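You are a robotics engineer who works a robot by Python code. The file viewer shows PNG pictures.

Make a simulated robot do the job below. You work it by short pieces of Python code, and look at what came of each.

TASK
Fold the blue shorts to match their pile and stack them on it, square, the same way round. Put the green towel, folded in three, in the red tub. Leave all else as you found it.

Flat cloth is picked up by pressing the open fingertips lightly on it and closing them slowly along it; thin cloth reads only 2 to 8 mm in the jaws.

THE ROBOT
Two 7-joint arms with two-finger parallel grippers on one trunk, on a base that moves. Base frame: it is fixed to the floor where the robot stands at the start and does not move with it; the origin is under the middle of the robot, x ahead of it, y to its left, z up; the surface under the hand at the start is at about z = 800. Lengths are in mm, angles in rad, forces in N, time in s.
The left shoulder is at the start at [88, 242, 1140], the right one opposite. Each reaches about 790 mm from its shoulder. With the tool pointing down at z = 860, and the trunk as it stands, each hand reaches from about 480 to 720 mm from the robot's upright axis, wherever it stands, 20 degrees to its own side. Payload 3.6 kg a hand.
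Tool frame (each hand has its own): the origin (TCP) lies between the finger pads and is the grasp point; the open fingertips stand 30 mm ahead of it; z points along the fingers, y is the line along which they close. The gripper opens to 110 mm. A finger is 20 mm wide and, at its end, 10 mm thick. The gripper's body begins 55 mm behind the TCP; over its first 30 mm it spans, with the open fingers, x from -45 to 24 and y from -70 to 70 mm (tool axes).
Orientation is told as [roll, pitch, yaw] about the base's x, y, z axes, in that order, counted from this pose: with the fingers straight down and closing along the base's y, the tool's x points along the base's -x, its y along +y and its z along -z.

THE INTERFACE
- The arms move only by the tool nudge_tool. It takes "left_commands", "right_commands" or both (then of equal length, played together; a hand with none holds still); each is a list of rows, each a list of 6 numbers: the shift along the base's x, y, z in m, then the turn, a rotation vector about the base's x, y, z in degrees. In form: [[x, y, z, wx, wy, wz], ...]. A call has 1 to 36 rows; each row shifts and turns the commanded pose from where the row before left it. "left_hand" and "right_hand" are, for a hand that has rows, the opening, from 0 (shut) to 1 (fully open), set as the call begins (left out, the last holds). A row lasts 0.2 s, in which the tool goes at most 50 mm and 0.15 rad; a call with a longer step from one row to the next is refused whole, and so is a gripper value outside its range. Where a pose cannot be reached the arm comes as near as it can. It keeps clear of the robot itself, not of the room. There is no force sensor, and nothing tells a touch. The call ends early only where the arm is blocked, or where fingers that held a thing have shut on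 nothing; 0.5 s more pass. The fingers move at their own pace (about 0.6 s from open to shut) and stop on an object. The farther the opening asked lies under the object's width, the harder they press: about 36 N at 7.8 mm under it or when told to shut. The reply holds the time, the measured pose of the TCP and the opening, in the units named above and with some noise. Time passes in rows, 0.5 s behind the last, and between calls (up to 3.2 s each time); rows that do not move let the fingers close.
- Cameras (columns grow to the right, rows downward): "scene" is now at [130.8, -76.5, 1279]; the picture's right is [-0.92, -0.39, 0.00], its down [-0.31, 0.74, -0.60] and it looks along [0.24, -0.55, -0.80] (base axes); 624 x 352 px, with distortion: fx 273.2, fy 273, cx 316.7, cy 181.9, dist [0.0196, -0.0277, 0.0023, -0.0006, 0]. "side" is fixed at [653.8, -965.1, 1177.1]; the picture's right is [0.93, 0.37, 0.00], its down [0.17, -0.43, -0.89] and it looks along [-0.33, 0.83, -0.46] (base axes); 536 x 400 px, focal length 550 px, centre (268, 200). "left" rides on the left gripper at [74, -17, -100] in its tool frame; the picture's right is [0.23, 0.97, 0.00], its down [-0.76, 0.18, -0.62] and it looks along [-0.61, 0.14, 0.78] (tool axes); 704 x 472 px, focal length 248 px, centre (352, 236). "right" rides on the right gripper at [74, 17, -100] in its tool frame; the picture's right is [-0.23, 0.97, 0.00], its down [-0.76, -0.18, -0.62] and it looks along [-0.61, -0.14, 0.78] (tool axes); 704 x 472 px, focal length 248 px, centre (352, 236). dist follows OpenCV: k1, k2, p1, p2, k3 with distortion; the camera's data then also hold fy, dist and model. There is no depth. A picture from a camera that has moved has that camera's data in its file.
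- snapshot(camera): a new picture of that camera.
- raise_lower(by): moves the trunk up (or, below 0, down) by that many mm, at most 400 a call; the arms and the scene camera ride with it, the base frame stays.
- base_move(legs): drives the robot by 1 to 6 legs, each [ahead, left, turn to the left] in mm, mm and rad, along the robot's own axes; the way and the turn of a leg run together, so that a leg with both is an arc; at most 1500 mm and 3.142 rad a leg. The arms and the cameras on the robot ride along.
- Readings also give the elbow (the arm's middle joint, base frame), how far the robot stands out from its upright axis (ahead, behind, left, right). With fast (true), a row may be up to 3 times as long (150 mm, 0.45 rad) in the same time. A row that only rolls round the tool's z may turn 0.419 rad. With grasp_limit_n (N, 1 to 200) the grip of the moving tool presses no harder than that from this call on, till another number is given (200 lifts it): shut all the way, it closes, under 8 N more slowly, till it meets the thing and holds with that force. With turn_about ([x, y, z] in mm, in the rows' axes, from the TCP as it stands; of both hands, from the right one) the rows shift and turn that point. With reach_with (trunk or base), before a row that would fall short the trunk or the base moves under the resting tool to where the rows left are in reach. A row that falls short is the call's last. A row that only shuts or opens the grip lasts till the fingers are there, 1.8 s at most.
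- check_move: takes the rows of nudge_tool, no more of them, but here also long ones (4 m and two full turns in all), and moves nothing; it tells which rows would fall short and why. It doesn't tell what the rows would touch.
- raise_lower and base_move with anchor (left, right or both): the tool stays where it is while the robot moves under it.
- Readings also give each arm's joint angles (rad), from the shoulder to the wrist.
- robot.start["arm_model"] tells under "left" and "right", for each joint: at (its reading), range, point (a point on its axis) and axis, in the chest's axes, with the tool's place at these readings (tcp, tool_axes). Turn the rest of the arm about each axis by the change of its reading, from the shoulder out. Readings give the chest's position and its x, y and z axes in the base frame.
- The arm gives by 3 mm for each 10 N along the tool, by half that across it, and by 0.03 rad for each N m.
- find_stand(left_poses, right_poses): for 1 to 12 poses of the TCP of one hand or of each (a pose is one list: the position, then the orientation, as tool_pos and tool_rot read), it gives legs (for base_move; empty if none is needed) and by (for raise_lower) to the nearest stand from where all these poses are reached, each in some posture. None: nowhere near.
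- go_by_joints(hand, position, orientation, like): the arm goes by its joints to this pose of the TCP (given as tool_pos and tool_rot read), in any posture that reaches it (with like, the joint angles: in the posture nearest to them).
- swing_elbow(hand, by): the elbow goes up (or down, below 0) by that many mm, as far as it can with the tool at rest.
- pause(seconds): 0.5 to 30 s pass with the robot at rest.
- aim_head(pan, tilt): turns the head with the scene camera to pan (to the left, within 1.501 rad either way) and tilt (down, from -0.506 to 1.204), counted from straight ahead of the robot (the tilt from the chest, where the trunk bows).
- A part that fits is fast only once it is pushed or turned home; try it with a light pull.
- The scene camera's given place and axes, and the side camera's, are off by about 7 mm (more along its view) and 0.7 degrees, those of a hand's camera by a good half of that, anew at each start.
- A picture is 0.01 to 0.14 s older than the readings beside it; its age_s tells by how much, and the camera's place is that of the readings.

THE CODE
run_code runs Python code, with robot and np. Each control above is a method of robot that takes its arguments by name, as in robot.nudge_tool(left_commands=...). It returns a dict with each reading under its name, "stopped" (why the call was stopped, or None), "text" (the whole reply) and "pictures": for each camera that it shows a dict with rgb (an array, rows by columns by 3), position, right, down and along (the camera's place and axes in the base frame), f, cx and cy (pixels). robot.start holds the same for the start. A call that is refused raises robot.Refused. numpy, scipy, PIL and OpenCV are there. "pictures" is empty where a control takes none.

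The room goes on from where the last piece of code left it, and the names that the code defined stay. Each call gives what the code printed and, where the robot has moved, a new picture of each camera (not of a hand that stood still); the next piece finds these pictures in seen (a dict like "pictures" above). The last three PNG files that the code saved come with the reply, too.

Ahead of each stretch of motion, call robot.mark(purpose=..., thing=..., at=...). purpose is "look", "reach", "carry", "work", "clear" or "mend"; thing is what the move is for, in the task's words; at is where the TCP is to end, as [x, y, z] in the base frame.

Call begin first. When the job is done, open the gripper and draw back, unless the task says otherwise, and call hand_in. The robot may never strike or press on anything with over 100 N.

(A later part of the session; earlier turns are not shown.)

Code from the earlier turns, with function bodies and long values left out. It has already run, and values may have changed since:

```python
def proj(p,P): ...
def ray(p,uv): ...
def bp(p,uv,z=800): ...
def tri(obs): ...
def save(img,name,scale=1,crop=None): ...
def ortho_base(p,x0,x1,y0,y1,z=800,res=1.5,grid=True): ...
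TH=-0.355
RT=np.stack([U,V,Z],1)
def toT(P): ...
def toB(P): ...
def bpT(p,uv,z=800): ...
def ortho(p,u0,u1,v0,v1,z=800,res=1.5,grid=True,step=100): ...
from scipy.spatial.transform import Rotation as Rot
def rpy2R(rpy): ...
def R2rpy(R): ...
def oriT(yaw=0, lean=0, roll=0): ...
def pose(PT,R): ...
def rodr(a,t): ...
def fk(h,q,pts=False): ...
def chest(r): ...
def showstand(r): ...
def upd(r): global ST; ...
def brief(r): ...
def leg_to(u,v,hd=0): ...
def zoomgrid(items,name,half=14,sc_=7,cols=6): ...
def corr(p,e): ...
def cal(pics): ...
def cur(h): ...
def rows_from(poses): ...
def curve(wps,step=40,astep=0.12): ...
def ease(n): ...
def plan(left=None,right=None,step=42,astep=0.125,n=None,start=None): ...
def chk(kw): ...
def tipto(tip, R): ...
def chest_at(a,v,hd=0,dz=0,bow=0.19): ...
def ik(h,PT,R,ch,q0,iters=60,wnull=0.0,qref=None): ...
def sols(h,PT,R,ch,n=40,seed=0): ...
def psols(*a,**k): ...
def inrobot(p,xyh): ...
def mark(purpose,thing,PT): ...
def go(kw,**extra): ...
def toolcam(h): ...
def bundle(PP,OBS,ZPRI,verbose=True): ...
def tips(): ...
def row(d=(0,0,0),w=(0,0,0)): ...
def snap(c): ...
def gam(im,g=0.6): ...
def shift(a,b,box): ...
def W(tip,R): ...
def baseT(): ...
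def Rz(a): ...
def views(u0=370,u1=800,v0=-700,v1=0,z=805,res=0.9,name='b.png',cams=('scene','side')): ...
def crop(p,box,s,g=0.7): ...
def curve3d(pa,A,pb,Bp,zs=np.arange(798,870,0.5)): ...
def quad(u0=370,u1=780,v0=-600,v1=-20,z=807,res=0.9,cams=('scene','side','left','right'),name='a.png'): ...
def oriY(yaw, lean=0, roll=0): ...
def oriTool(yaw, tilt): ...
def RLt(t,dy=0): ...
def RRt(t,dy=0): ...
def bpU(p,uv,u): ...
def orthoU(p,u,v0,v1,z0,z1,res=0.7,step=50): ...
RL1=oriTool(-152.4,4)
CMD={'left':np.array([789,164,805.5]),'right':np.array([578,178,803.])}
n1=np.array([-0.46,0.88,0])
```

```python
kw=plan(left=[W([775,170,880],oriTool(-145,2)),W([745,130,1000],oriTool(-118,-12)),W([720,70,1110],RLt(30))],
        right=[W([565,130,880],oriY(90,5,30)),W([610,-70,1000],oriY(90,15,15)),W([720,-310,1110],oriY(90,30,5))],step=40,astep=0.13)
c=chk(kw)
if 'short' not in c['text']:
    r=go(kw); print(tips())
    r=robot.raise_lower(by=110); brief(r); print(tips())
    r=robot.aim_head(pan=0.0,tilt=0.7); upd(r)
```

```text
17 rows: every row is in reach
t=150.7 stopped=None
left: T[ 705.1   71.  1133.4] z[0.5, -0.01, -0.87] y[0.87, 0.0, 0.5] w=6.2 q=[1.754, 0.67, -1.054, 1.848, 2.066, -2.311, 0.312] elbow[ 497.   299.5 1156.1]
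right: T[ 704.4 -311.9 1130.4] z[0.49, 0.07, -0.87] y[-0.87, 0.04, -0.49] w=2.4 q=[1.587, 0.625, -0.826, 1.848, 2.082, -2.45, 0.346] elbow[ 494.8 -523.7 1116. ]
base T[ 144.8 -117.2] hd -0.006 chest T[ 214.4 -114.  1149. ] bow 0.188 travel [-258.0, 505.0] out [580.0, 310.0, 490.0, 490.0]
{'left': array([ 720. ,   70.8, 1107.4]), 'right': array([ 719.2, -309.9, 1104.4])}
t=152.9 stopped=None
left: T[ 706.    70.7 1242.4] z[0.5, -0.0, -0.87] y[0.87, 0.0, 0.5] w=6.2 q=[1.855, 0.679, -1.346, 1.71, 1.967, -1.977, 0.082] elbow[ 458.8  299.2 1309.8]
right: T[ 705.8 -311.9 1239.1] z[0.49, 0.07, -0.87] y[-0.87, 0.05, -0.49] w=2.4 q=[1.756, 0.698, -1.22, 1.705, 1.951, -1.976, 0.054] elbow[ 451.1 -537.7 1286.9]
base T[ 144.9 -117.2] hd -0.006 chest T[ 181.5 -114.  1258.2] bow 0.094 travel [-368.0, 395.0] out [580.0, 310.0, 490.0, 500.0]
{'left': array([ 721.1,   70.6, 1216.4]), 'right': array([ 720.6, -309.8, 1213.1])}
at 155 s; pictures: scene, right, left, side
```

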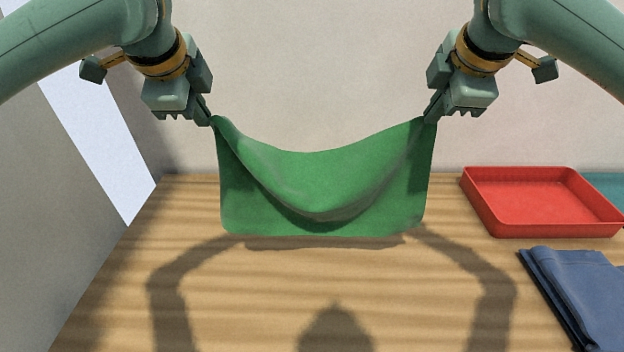

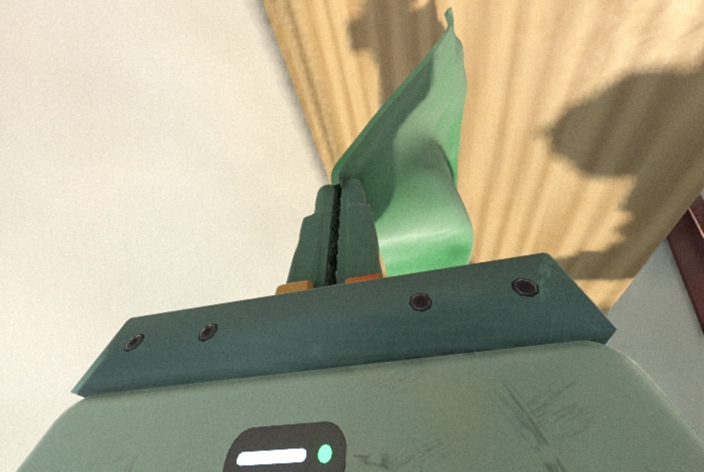

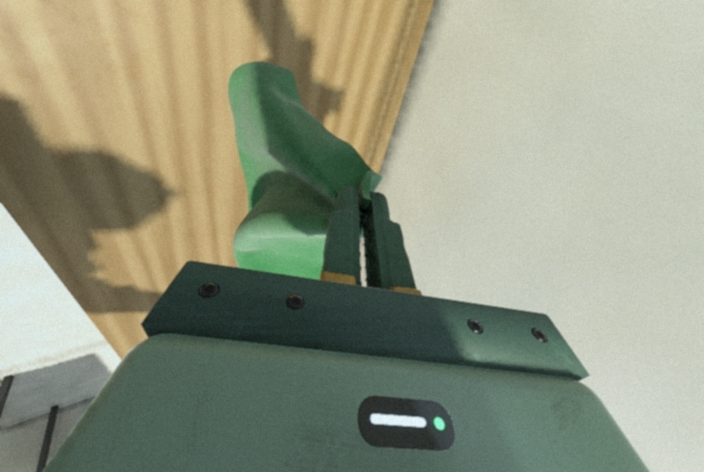

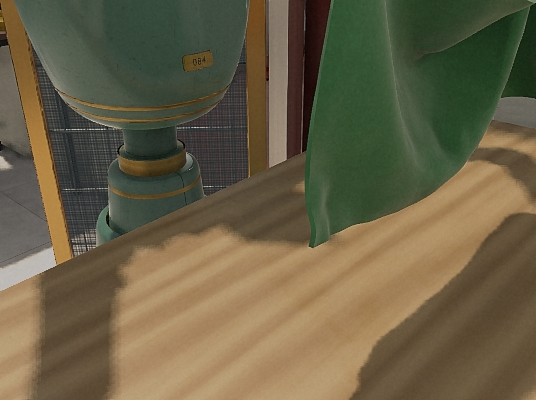

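```python
P13=dict(seen);C13=cal(P13)
save(gam(orthoU(C13['scene'],725,-400,160,820,1280,res=0.6),0.8),'a.png')
X,e=tri([(C13['side'],(312,247)),(C13['right'],(449,8)),(C13['scene'],(424,226))]);print('lower right',toT(X),e)
E=np.array([(213,116),(226,117),(240,130),(262,143),(290,151),(315,152),(345,146),(375,134),(400,123),(422,116)])
for uu in(725,760):
    Q=bpU(C13['scene'],E,uu); print(uu,np.linalg.norm(np.diff(Q,axis=0),axis=1).sum(),Q[[0,5,-1]])
save(np.hstack([crop(P13['right'],(290,130,410,250),5),crop(P13['left'],(300,130,420,250),5)]),'b.png')
```

```text
lower right [ 718.6 -364.2  933.3] [array([ 1. , -3.5]), array([  4.3, -14.8]), array([-4.4, -1.3])]
725 405.85727829518976 [[ 725.    60.9 1212.1]
 [ 725.  -116.5 1136.3]
 [ 725.  -304.5 1210.8]]
760 437.9922580611169 [[ 760.    75.1 1195. ]
 [ 760.  -116.4 1113.3]
 [ 760.  -319.2 1193.6]]
at 155 s; pictures: a.png, b.png
```

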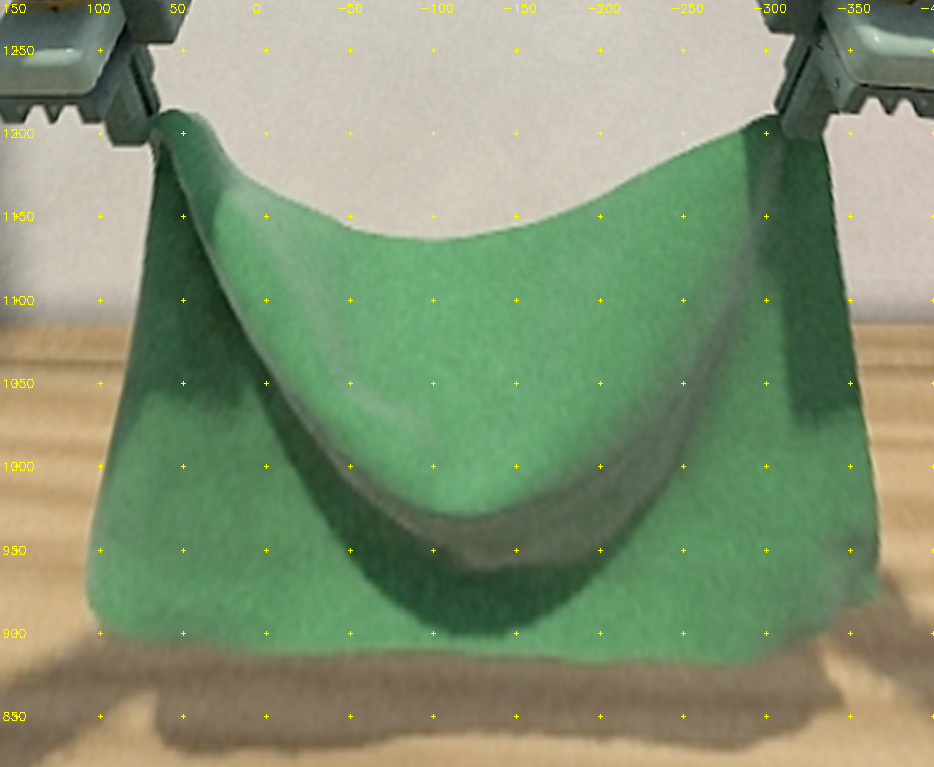

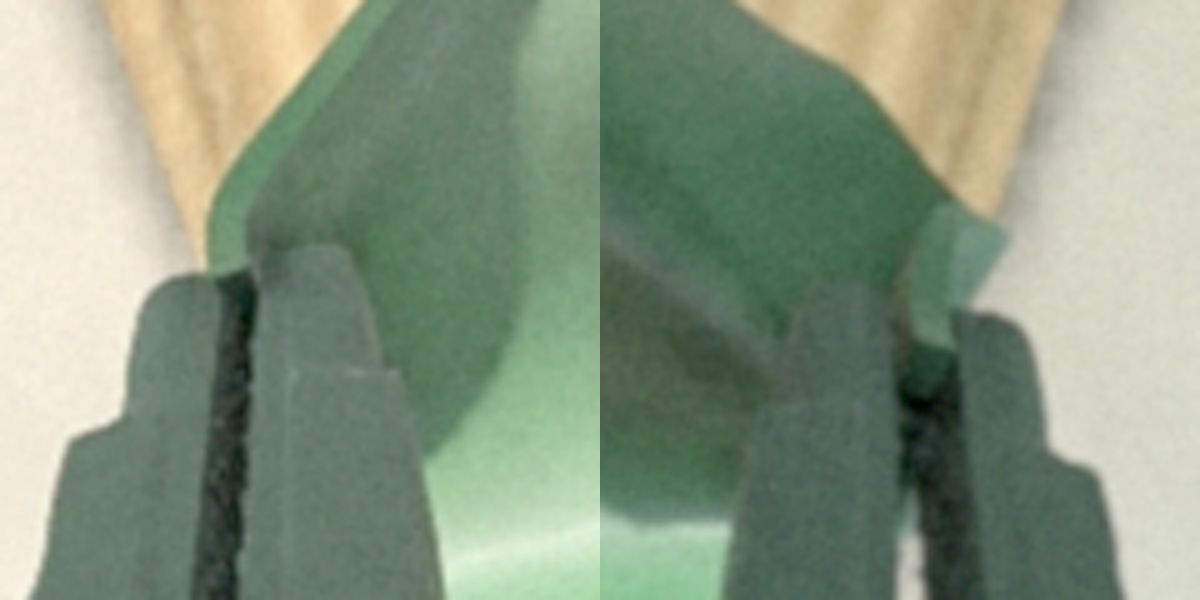

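```python
kw=plan(left=[W([735,95,1190],RLt(30))],right=[W([735,-355,1185],oriY(90,30,5))],step=18)
c=chk(kw)
if 'short' not in c['text']:
    r=go(kw); print(tips())
    Cq=cal({'scene':snap('scene')}); save(gam(orthoU(Cq['scene'],740,-420,180,820,1280,res=0.6),0.8),'a.png')
```

```text
5 rows: every row is in reach
t=158.6 stopped=None
left: T[ 719.7   95.4 1216.2] z[0.5, -0.0, -0.87] y[0.87, 0.0, 0.5] w=6.2 q=[1.773, 0.728, -1.325, 1.696, 1.878, -1.911, -0.016] elbow[ 452.9  311.9 1288.2]
right: T[ 719.9 -356.3 1211.3] z[0.5, 0.07, -0.86] y[-0.87, 0.04, -0.5] w=2.4 q=[1.653, 0.785, -1.171, 1.684, 1.864, -1.89, -0.117] elbow[ 435.8 -559.5 1262.1]
base T[ 144.8 -117.2] hd -0.006 chest T[ 180.7 -114.  1258.5] bow 0.094 travel [-368.0, 395.0] out [600.0, 310.0, 500.0, 520.0]
{'left': array([ 734.7,   95.3, 1190.2]), 'right': array([ 734.9, -354.1, 1185.4])}
at 159 s; pictures: scene, right, left, side, a.png
```

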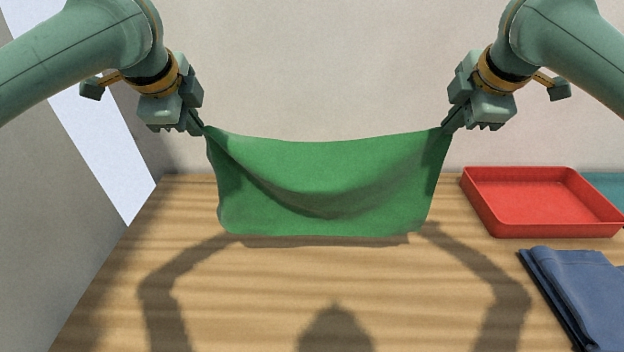

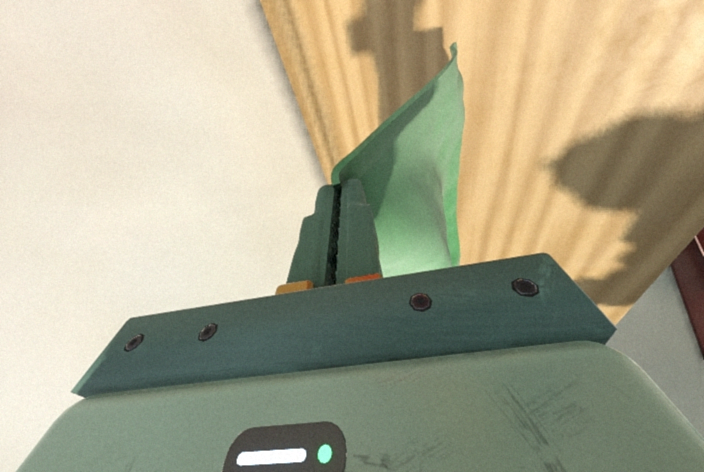

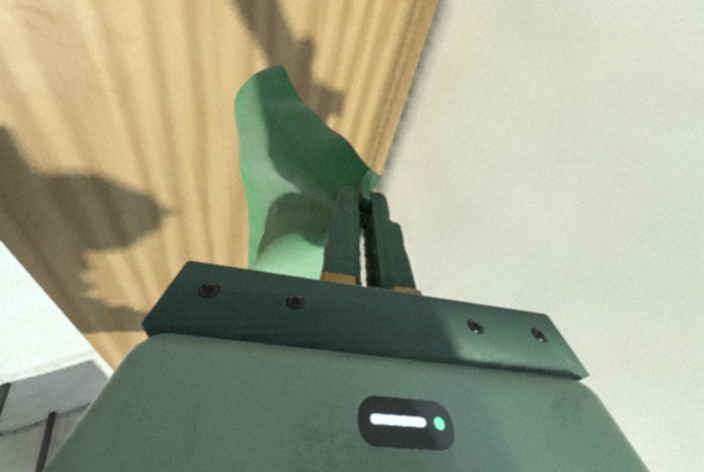

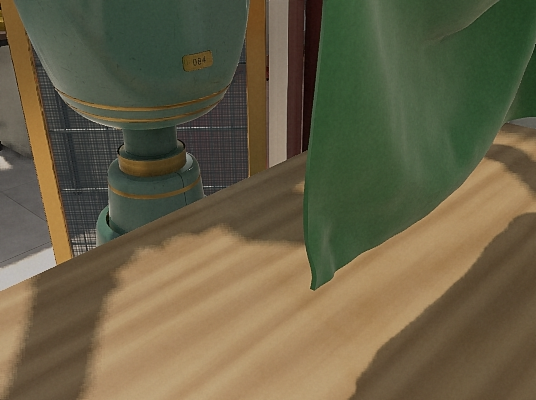

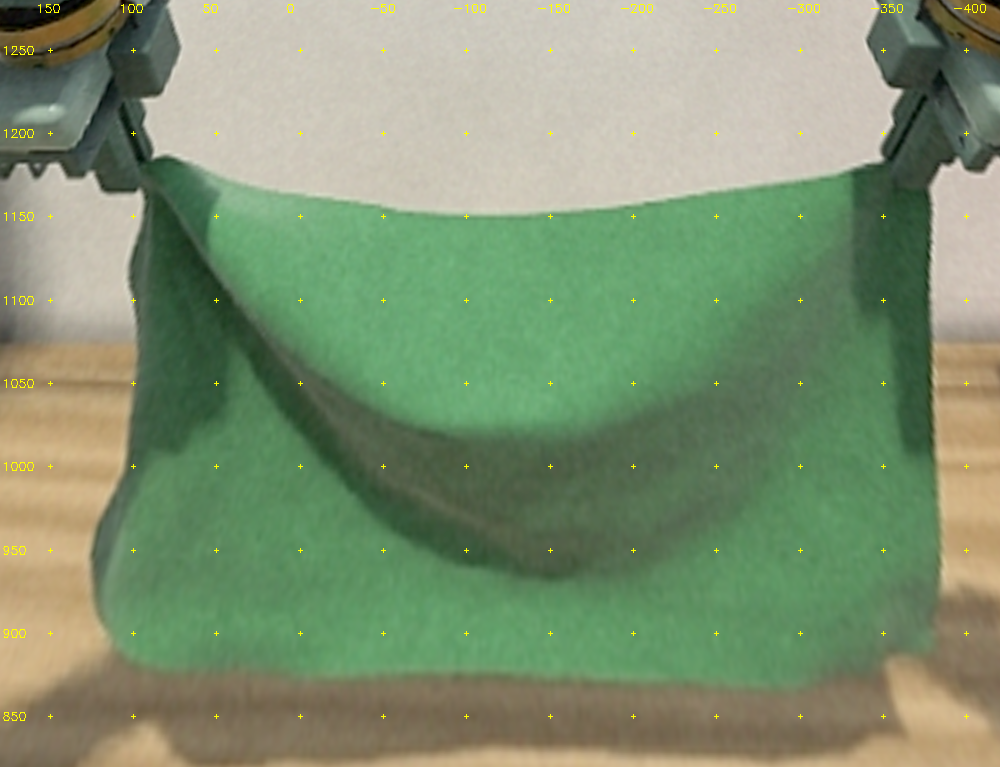

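```python
def chest2(a,v,hd,up):
    if up: return toB([a,v,0])+Rz(TH+hd)@np.array([33,0,1261]), Rz(TH+hd)@Rot.from_euler('y',0.094).as_matrix()
    return chest_at(a,v,hd)
def segd(a0,a1,b0,b1):
    s=np.linspace(0,1,12)[:,None]; A=a0+(a1-a0)*s; B=b0+(b1-b0)*s
    return np.linalg.norm(A[:,None]-B[None],axis=2).min()
def evalpose(ch,base,PL,PR,qL,qR):
    out={};ok=True;pts={}
    for h,(p,R_),q0 in(('left',PL,qL),('right',PR,qR)):
        q,e,a,el=ik(h,p,R_,ch,q0,iters=40); out[h]=q; ok&=(e<2 and a<0.02)
        P,Rt,J,A=fk(h,q,True); pts[h]=[toT(ch[1]@x+ch[0]) for x in(J[1],J[3],J[5],P)]
    dmin=min(segd(pts['left'][i],pts['left'][i+1],pts['right'][j],pts['right'][j+1]) for i in(1,2) for j in(1,2))
    cax=np.array([base[0]+20,base[1]])
    dbody=min(np.linalg.norm((pts[h][1]+(pts[h][2]-pts[h][1])*s)[:2]-cax) for h in pts for s in np.linspace(0,1,6))
    return ok,out['left'],out['right'],dmin,dbody,pts['left'][1][1]
def foldposes(vs,ve,uf,un,lean=0,roll=35):
    L=[];R_=[]
    for v_,z_,rl in((vs,806,0),((vs+ve)/2,950,roll*0.4),(ve,835,roll)):
        L.append(W([uf,v_,z_],RT@Rot.from_euler('x',rl,degrees=True).as_matrix()@RT.T@oriY(-180,lean)))
        R_.append(W([un,v_,z_],oriY(0,0,rl)))
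    return L,R_
import itertools,time
t0=time.time(); res=[]
L,R_=foldposes(0,-300,725,475)
for up,a,v,hd in itertools.product((0,1),(100,150),(-150,-75,0,75),(0,-0.3,-0.55)):
    ch=chest2(a,v,hd,up); qL=np.array([1.3,0.3,-1.1,1.1,1.8,-2.1,-1.4]);qR=np.array([1.3,0.2,-1.4,1.7,1.8,-2,2.0]); oks=[];dm=[];db=[];el=[]
    for PL,PR in zip(L,R_):
        ok,qL,qR,d1,d2,e_=evalpose(ch,(a,v),PL,PR,qL,qR); oks.append(int(ok));dm.append(d1);db.append(d2);el.append(e_)
    print(up,a,v,hd,oks,round(min(dm)),round(min(db)),round(max(el)))
```

```text
0 100 -150 0 [1, 0, 0] 121 343 139
0 100 -150 -0.3 [0, 1, 0] 201 323 189
0 100 -150 -0.55 [0, 1, 0] 188 313 209
0 100 -75 0 [1, 0, 0] 132 354 152
0 100 -75 -0.3 [1, 1, 0] 183 318 210
0 100 -75 -0.55 [0, 1, 0] 218 332 233
0 100 0 0 [1, 0, 0] 115 355 136
0 100 0 -0.3 [1, 0, 0] 178 341 221
0 100 0 -0.55 [0, 1, 0] 217 309 247
0 100 75 0 [0, 0, 0] 174 363 210
0 100 75 -0.3 [1, 0, 0] 191 360 221
0 100 75 -0.55 [1, 0, 0] 173 340 253
0 150 -150 0 [1, 1, 0] 159 310 184
0 150 -150 -0.3 [0, 1, 0] 197 300 220
0 150 -150 -0.55 [0, 1, 1] 211 288 233
0 150 -75 0 [1, 0, 0] 174 314 201
0 150 -75 -0.3 [1, 1, 0] 208 294 240
0 150 -75 -0.55 [0, 1, 0] 220 285 257
0 150 0 0 [1, 0, 0] 179 305 206
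0 150 0 -0.3 [1, 1, 0] 205 303 250
0 150 0 -0.55 [1, 1, 0] 232 287 268
0 150 75 0 [1, 0, 0] 165 314 189
0 150 75 -0.3 [1, 0, 0] 219 314 253
0 150 75 -0.55 [1, 1, 0] 225 310 273
1 100 -150 0 [0, 0, 0] 94 288 87
1 100 -150 -0.3 [0, 1, 0] 169 276 137
1 100 -150 -0.55 [0, 1, 0] 207 244 173
1 100 -75 0 [0, 0, 0] 111 323 117
1 100 -75 -0.3 [0, 0, 0] 152 274 154
1 100 -75 -0.55 [0, 1, 0] 204 260 196
1 100 0 0 [0, 0, 0] 129 342 160
1 100 0 -0.3 [1, 0, 0] 147 304 148
1 100 0 -0.55 [0, 1, 0] 179 287 209
1 100 75 0 [0, 0, 0] 170 336 225
1 100 75 -0.3 [0, 0, 0] 156 337 177
1 100 75 -0.55 [1, 0, 0] 189 298 208
1 150 -150 0 [1, 0, 0] 119 280 118
1 150 -150 -0.3 [0, 1, 0] 206 247 181
1 150 -150 -0.55 [0, 1, 0] 209 211 204
1 150 -75 0 [1, 0, 0] 128 296 122
1 150 -75 -0.3 [1, 1, 0] 180 258 201
1 150 -75 -0.55 [0, 1, 0] 229 234 228
1 150 0 0 [0, 0, 0] 139 304 152
1 150 0 -0.3 [1, 0, 0] 186 284 208
1 150 0 -0.55 [1, 1, 0] 214 253 241
1 150 75 0 [0, 0, 0] 185 314 219
1 150 75 -0.3 [1, 0, 0] 183 308 198
1 150 75 -0.55 [1, 0, 0] 188 287 245
at 159 s; pictures: none, as the robot has not moved
```

```python
mark('work','green towel: lay it flat',tipto([468,-512,820],oriY(90,18,5)))
pth=[(800,1150,32,0.55),(832,1098,34,1),(770,1020,30,1),(650,920,24,1),(545,855,20,1)]
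vl=lambda s:95+(-45-95)*s; vr=lambda s:-354+(-512+354)*s
kw=plan(left=[W([u_,vl(s),z_+5],RLt(t)) for u_,z_,t,s in pth],right=[W([u_,vr(s),z_],oriY(90,t,5)) for u_,z_,t,s in pth],step=36)
c=chk(kw)
if 'short' not in c['text']:
    r=go(kw); print(tips()); C=quad(400,900,-620,60,z=804,res=1.1,cams=('scene','side'))
```

```text
18 rows: every row is in reach
t=163.8 stopped=None
left: T[534.7 -45.3 888.3] z[0.34, 0.0, -0.94] y[0.94, -0.0, 0.34] w=6.2 q=[1.192, 0.464, -1.719, 2.012, 1.237, -1.777, 0.644] elbow[ 460.6  238.9 1115.9]
right: T[ 534.4 -514.9  883.2] z[0.34, 0.08, -0.94] y[-0.94, 0.03, -0.34] w=2.4 q=[0.721, 1.407, -1.213, 1.988, 1.23, -0.92, -0.56] elbow[ 248.9 -659.7 1195.9]
base T[ 144.8 -117.2] hd -0.006 chest T[ 180.8 -113.9 1257.6] bow 0.094 travel [-368.0, 395.0] out [420.0, 310.0, 420.0, 610.0]
{'left': array([544.7, -45.2, 860. ]), 'right': array([ 544.6, -512.4,  855.1])}
at 164 s; pictures: scene, right, left, side, a.png
```

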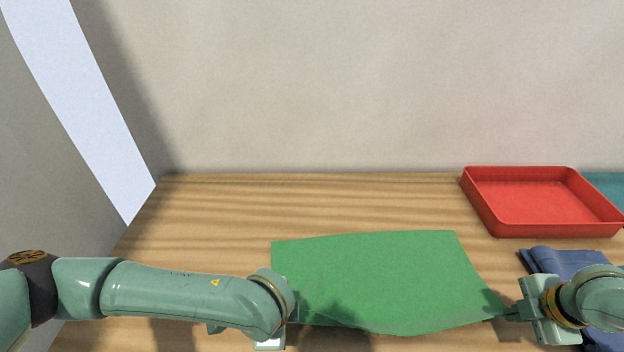

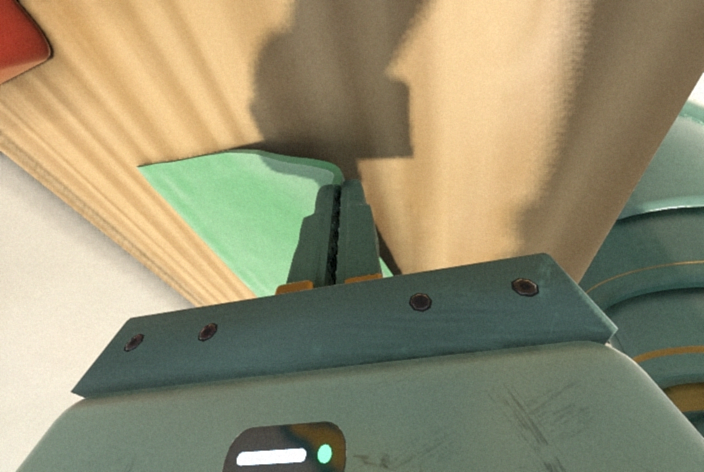

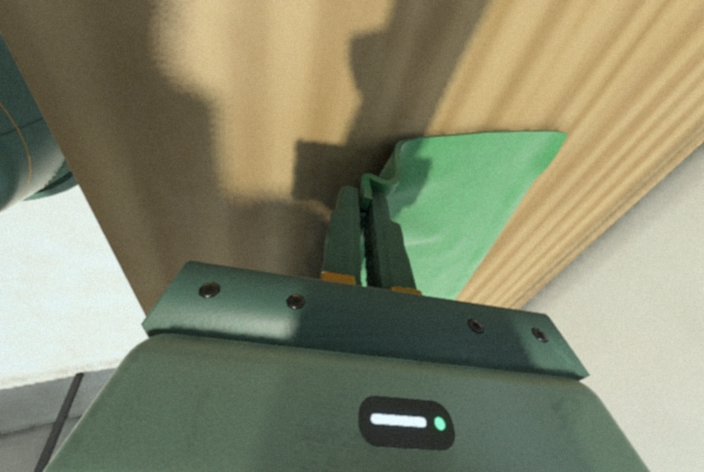

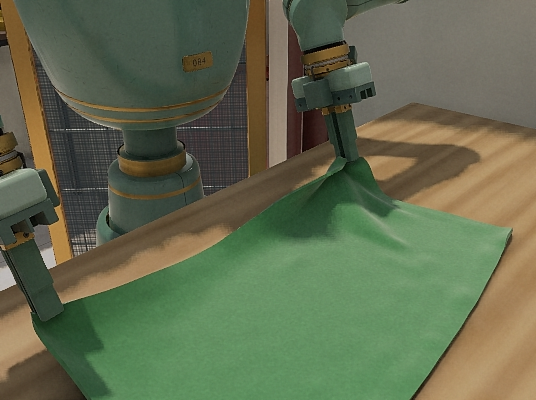

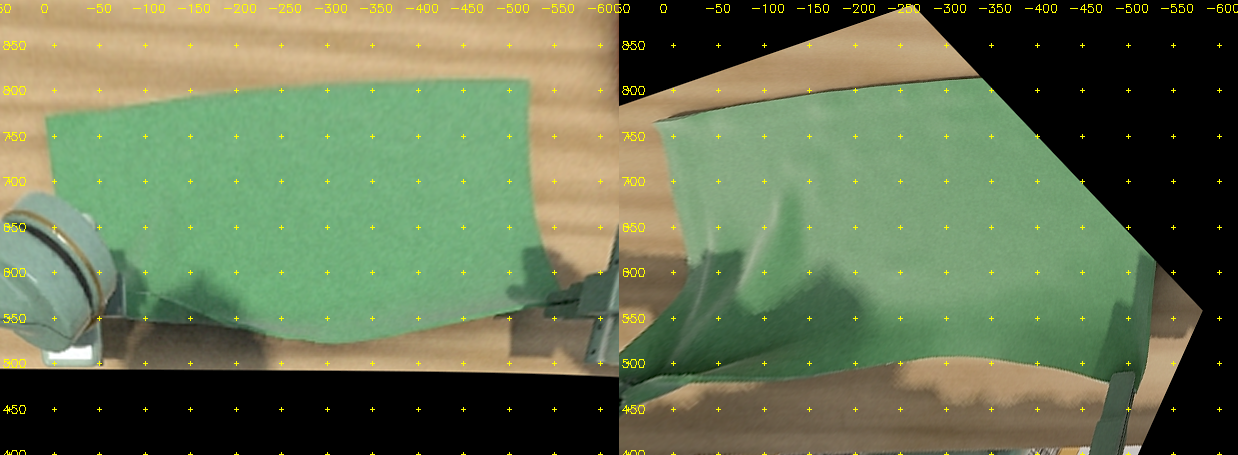

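```python
kw=plan(left=[W([518,-32,838],RLt(20)),W([503,-22,820],RLt(20))],right=[W([495,-512,830],oriY(90,20,12)),W([462,-510,815],oriY(90,20,20))],step=22)
c=chk(kw)
if 'short' not in c['text']:
    r=go(kw); print(tips()); C=quad(400,900,-620,60,z=804,res=1.1,cams=('scene','side'))
```

```text
6 rows: every row is in reach
t=165.5 stopped=None
left: T[492.7 -22.7 847.6] z[0.35, 0.0, -0.94] y[0.94, -0.0, 0.35] w=6.2 q=[1.08, 0.529, -1.799, 2.079, 1.051, -1.747, 0.7] elbow[ 436.4  258.6 1091. ]
right: T[ 451.6 -520.   841.7] z[0.34, 0.32, -0.88] y[-0.94, 0.11, -0.32] w=2.4 q=[0.525, 1.552, -1.342, 1.962, 1.419, -0.33, -1.038] elbow[ 215.5 -667.7 1223.8]
base T[ 144.8 -117.2] hd -0.006 chest T[ 180.6 -114.  1257.6] bow 0.094 travel [-368.0, 395.0] out [380.0, 310.0, 440.0, 620.0]
{'left': array([503.1, -22.6, 819.4]), 'right': array([ 461.9, -510.3,  815.2])}
at 166 s; pictures: scene, right, left, side, a.png
```

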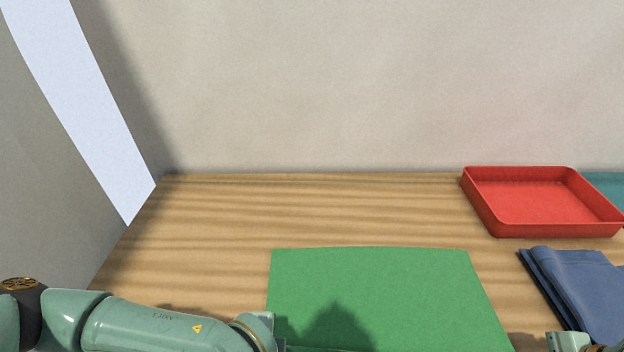

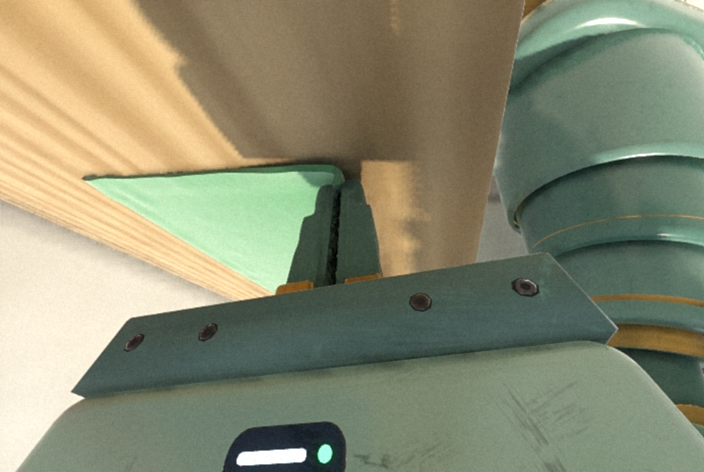

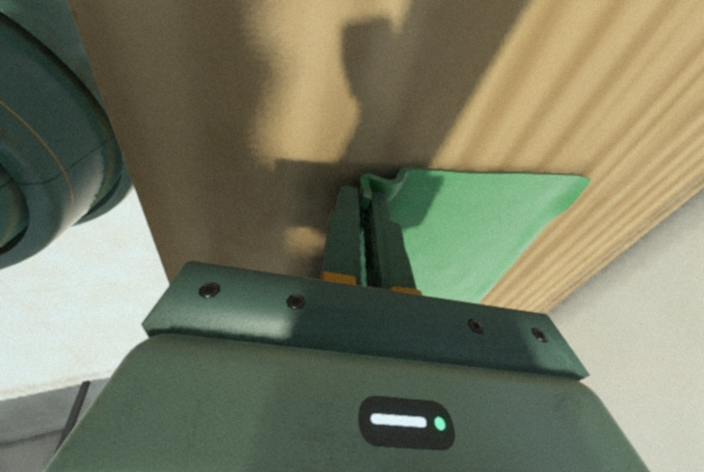

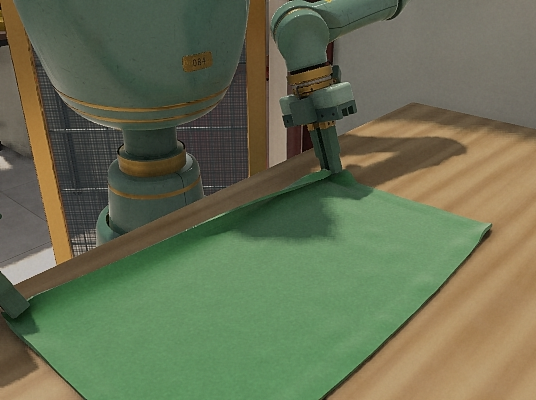

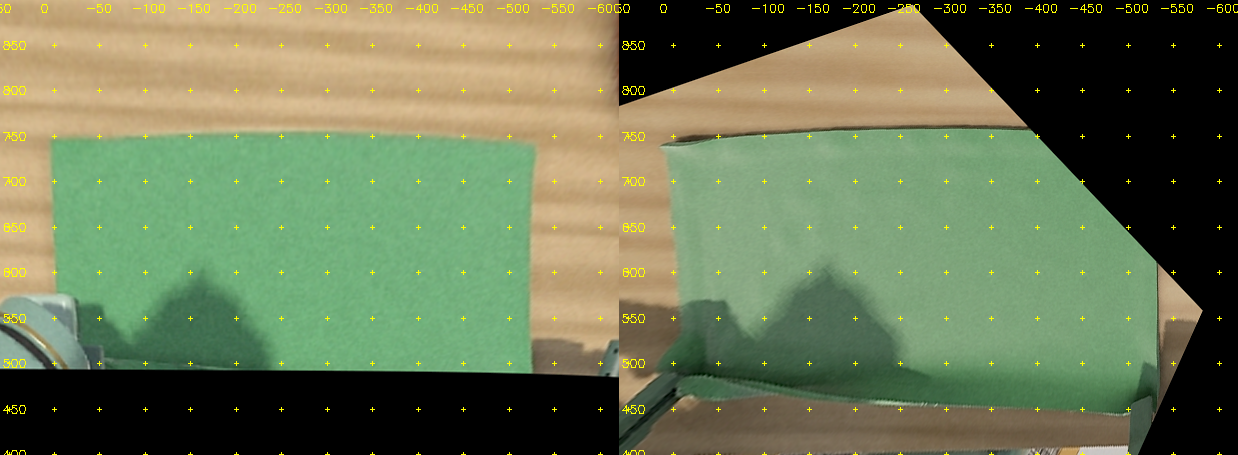

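```python
mark('clear','green towel',[480,-300,950])
kw=plan(left=[W([490,-20,826],RLt(20)),W([468,-14,850],RLt(12)),W([500,20,930],oriTool(-100,0)),W([600,120,1000],oriTool(-130,0))],
        right=[W([452,-512,822],oriY(90,18,20)),W([440,-520,850],oriY(85,12,15)),W([460,-440,930],oriY(65,5,5)),W([500,-250,1000],oriY(35,0,0))],step=42,astep=0.14)
c=chk(kw)
if 'short' not in c['text']:
    r=go(kw,left_hand=0.4,right_hand=0.4)
    mark('reach','green towel, left short edge',[480,-18,836])
    r=robot.base_move(legs=[leg_to(150,-95,-0.3)]); brief(r)
    r=robot.aim_head(pan=0.1,tilt=0.95); upd(r)
    C=quad(400,900,-620,60,z=804,res=1.1,cams=('scene','side'))
```

```text
11 rows: every row is in reach
t=168.4 stopped=None
left: T[ 600.7  120.8 1030. ] z[-0.01, -0.0, -1.0] y[0.77, -0.64, -0.0] w=44.3 q=[1.471, 0.88, -1.44, 1.881, 2.087, -1.943, -0.627] elbow[ 421.3  348.  1215. ]
right: T[ 499.9 -249.8 1030.3] z[0.01, 0.0, -1.0] y[-0.58, 0.82, -0.0] w=44.0 q=[1.356, 0.681, -1.367, 2.217, 2.112, -2.128, 1.607] elbow[ 445.8 -532.2 1180.9]
base T[ 144.8 -117.2] hd -0.006 chest T[ 180.6 -114.1 1258.4] bow 0.094 travel [-368.0, 395.0] out [510.0, 310.0, 530.0, 490.0]
t=169.8 stopped=None
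left: T[ 653.4    1.7 1029.9] z[-0.0, 0.0, -1.0] y[0.55, -0.84, -0.0] w=44.3 q=[1.47, 0.881, -1.438, 1.883, 2.086, -1.943, -0.634] elbow[ 548.1  271.3 1215. ]
right: T[ 449.7 -324.  1030. ] z[0.0, -0.0, -1.0] y[-0.31, 0.95, -0.0] w=44.0 q=[1.356, 0.682, -1.367, 2.217, 2.11, -2.128, 1.606] elbow[ 316.9 -578.9 1179.8]
base T[148.6 -89.4] hd -0.303 chest T[ 183.3 -101.6 1258.3] bow 0.093 travel [-369.0, 394.0] out [510.0, 300.0, 530.0, 490.0]
at 171 s; pictures: scene, right, left, side, a.png
```

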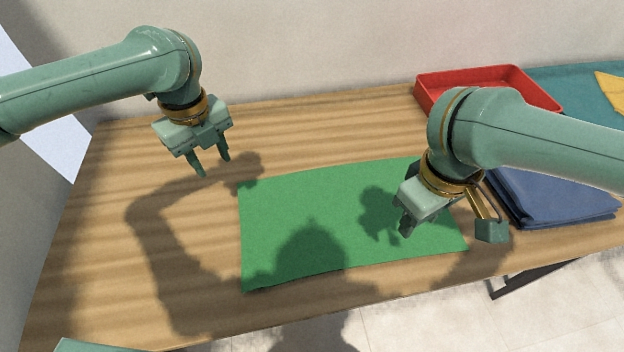

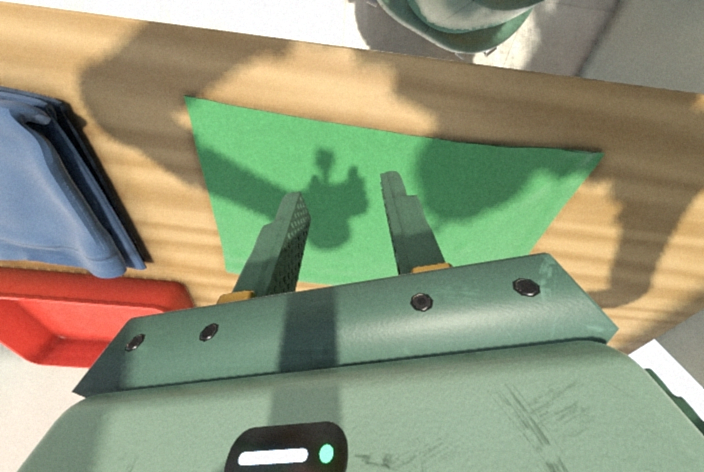

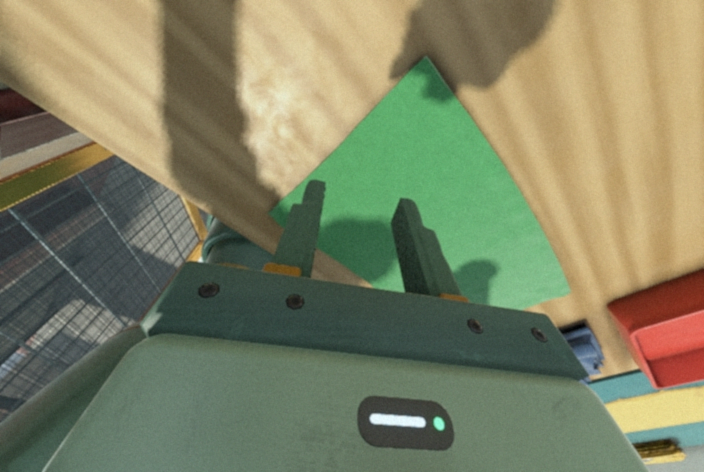

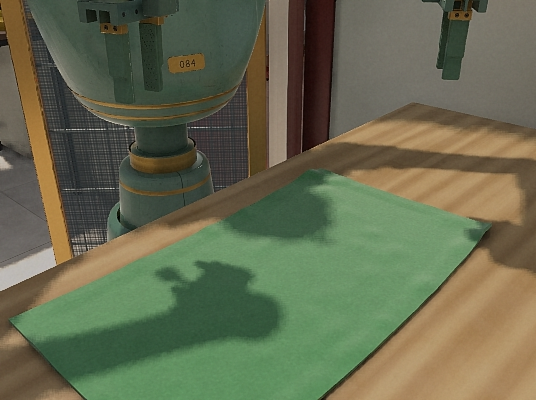

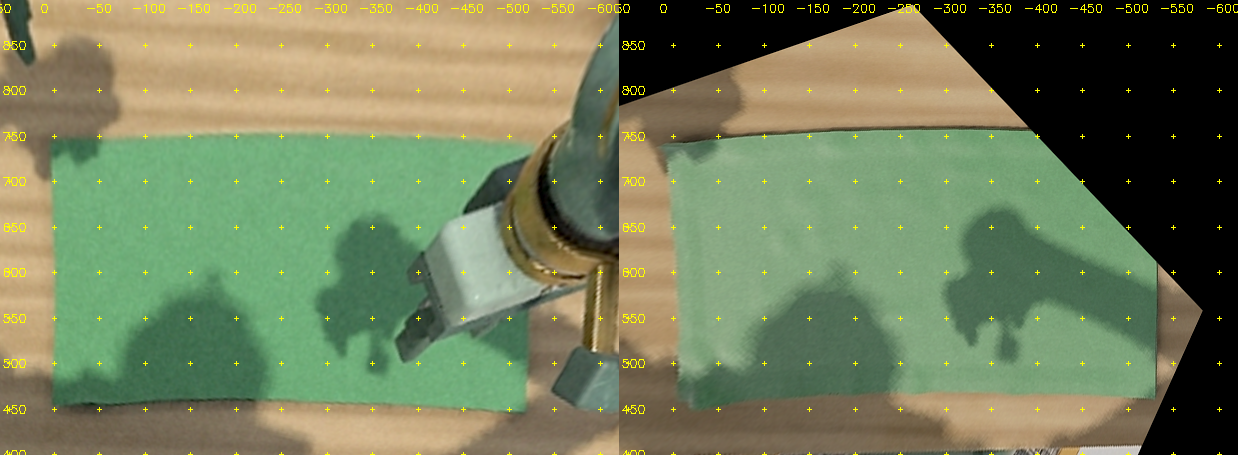

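```python
def RF(roll,lean=0): return oriY(-180,lean,roll)
def RN(roll): return oriY(0,0,roll)
kw=plan(left=[W([722,-14,975],RF(-4))],right=[W([480,-30,972],RN(-4))],step=45)
c=chk(kw)
if 'short' not in c['text']:
    r=go(kw,left_hand=41/110,right_hand=41/110)
    r=robot.raise_lower(by=-110); brief(r); print(tips())
    C=quad(400,800,-200,100,z=804,res=0.7,cams=('left','right'))
```

```text
8 rows: every row is in reach
t=173.0 stopped=None
left: T[ 722.6  -11.3 1004.7] z[-0.0, -0.07, -1.0] y[0.0, -1.0, 0.07] w=41.3 q=[1.337, 0.757, -1.279, 1.555, 1.986, -1.909, -1.466] elbow[ 556.5  239.5 1181.8]
right: T[ 479.4  -27.9 1001.5] z[0.0, -0.07, -1.0] y[-0.0, 1.0, -0.07] w=41.0 q=[1.438, -0.323, -1.604, 1.494, 2.04, -2.053, 2.206] elbow[ 434.3 -299.8 1188. ]
base T[148.6 -89.4] hd -0.303 chest T[ 184.3 -101.6 1257.7] bow 0.094 travel [-369.0, 394.0] out [610.0, 300.0, 510.0, 310.0]
t=174.9 stopped=None
left: T[722.  -11.5 896.5] z[-0.0, -0.07, -1.0] y[0.0, -1.0, 0.07] w=41.3 q=[1.375, 0.831, -1.229, 1.726, 1.991, -1.95, -1.36] elbow[ 576.7  251.  1065. ]
right: T[478.7 -27.8 893. ] z[0.0, -0.07, -1.0] y[-0.0, 1.0, -0.07] w=41.0 q=[1.913, -0.403, -1.866, 1.587, 2.166, -1.525, 2.08] elbow[ 468.2 -288.3 1176.3]
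base T[148.6 -89.4] hd -0.303 chest T[ 215.6 -111.5 1148.3] bow 0.188 travel [-259.0, 504.0] out [610.0, 300.0, 530.0, 310.0]
{'left': array([722. , -13.6, 866.6]), 'right': array([478.8, -29.8, 863.1])}
at 175 s; pictures: scene, right, left, side, a.png
```

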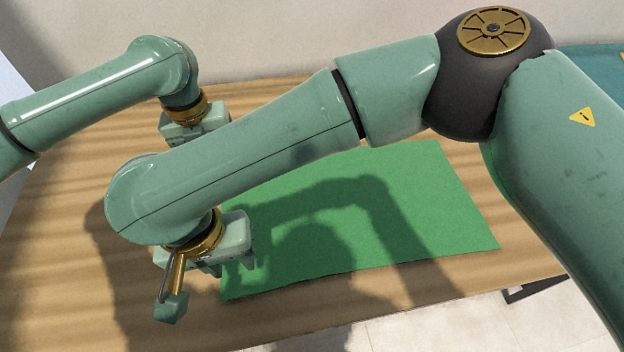

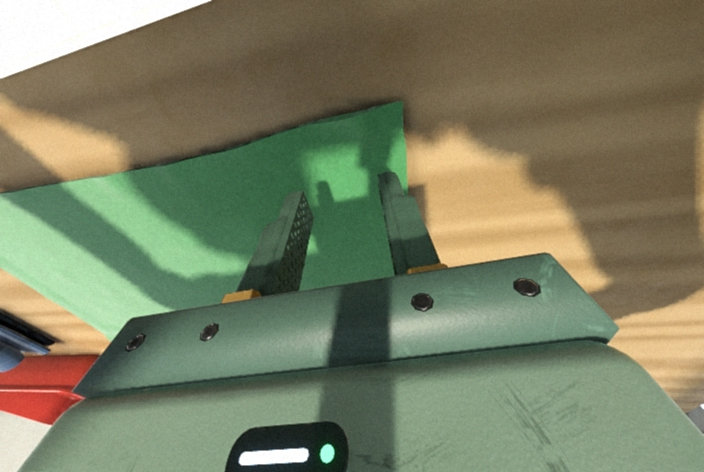

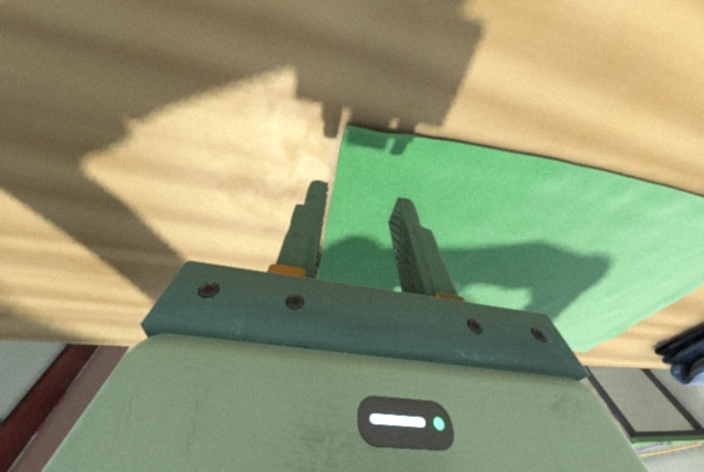

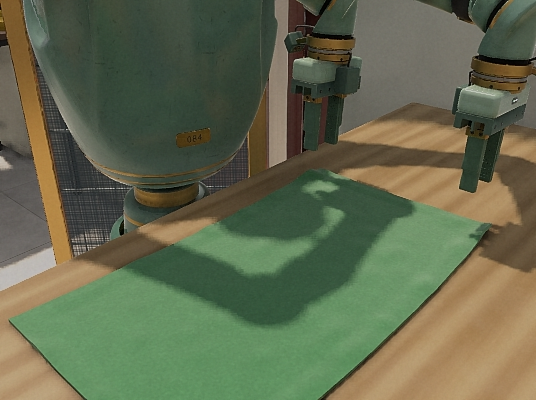

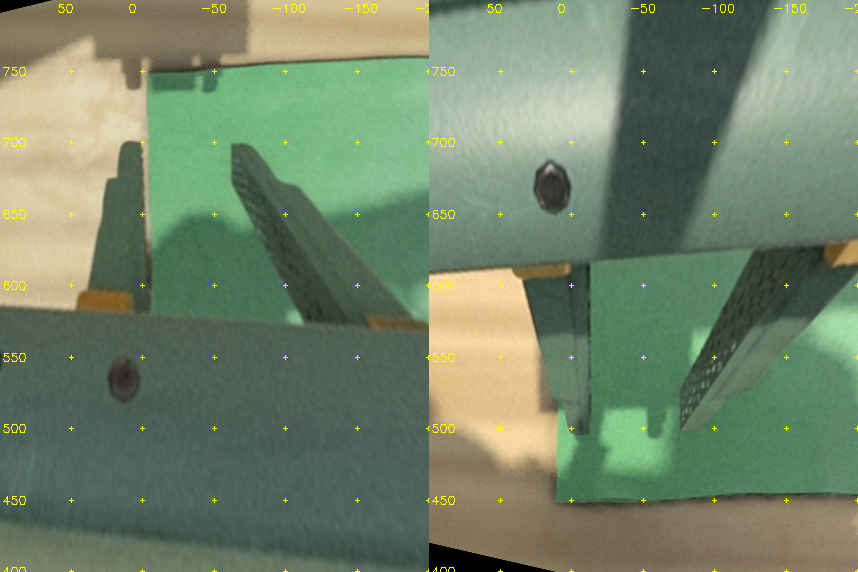

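```python
CMD={'left':np.array([723,-19,805.]),'right':np.array([475,-7,799.5])}
kw=plan(left=[W(CMD['left']+[0,0,28],RF(-4)),W(CMD['left'],RF(-4))],right=[W(CMD['right']+[0,-3,28],RN(-4)),W(CMD['right'],RN(-4))],step=25)
c=chk(kw)
if 'short' not in c['text']:
    r=go(kw); t=tips(); print({h:t[h]-CMD[h] for h in t})
```

```text
3 rows: every row is in reach
t=176.1 stopped=None
left: T[722.  -17.5 835.9] z[0.01, -0.07, -1.0] y[-0.01, -1.0, 0.07] w=41.3 q=[1.241, 0.787, -1.222, 1.66, 1.81, -1.819, -1.464] elbow[ 569.3  242.  1033.1]
right: T[475.   -5.4 836.2] z[0.01, -0.07, -1.0] y[0.01, 1.0, -0.07] w=40.0 q=[1.372, -0.408, -1.696, 1.445, 1.868, -1.993, 2.241] elbow[ 449.1 -279.3 1036. ]
base T[148.7 -89.5] hd -0.303 chest T[ 214.5 -112.5 1149.3] bow 0.187 travel [-259.0, 504.0] out [610.0, 300.0, 520.0, 310.0]
{'left': array([-0.8, -0.6,  1. ]), 'right': array([ 0.3, -0.4,  6.8])}
at 176 s; pictures: scene, right, left, side
```

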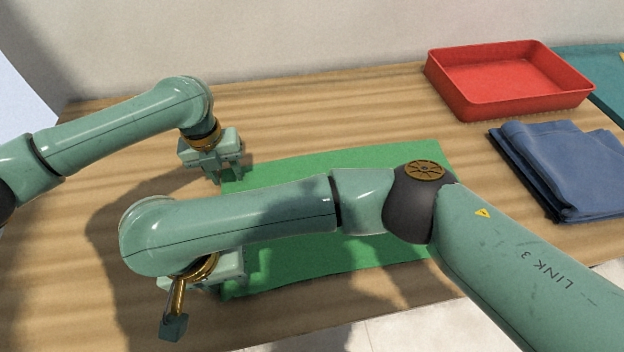

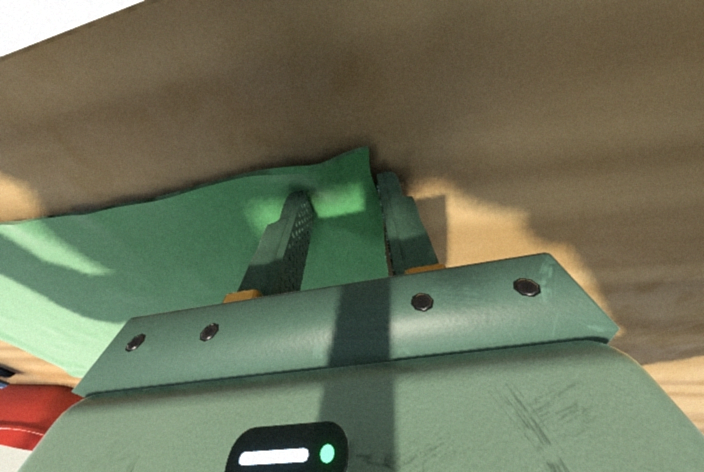

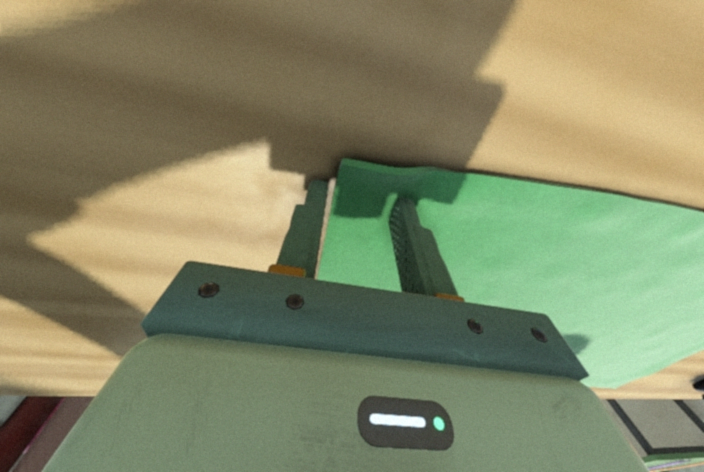

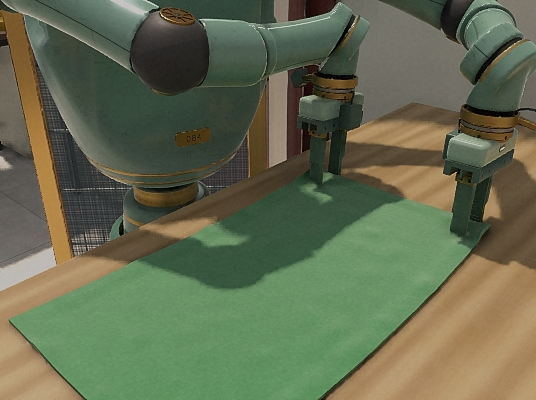

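```python
mark('work','green towel: fold the left third over the middle',[480,-320,860])
r=go({'left_commands':[row((0,-9,-1)),row((0,-5,0)),row((0,-1,0)),row(),row()],'right_commands':[row((0,-9,4)),row((0,-5,0)),row((0,-1,0)),row(),row()]},left_hand=0,right_hand=0,grasp_limit_n=36); print(tips())
```

```text
t=177.1 stopped=None
left: T[722.7 -30.9 837.1] z[0.01, -0.07, -1.0] y[-0.01, -1.0, 0.07] w=4.6 q=[1.251, 0.749, -1.227, 1.642, 1.806, -1.824, -1.445] elbow[ 574.2  231.9 1031. ]
right: T[475.3 -19.7 835.9] z[0.0, -0.07, -1.0] y[0.01, 1.0, -0.07] w=5.7 q=[1.388, -0.363, -1.7, 1.501, 1.881, -1.991, 2.255] elbow[ 452.3 -294.  1037. ]
base T[148.7 -89.4] hd -0.303 chest T[ 214.5 -111.2 1149. ] bow 0.187 travel [-259.0, 504.0] out [610.0, 300.0, 510.0, 310.0]
{'left': array([723. , -33.2, 807.2]), 'right': array([475.4, -21.9, 806. ])}
at 177 s; pictures: scene, right, left, side
```

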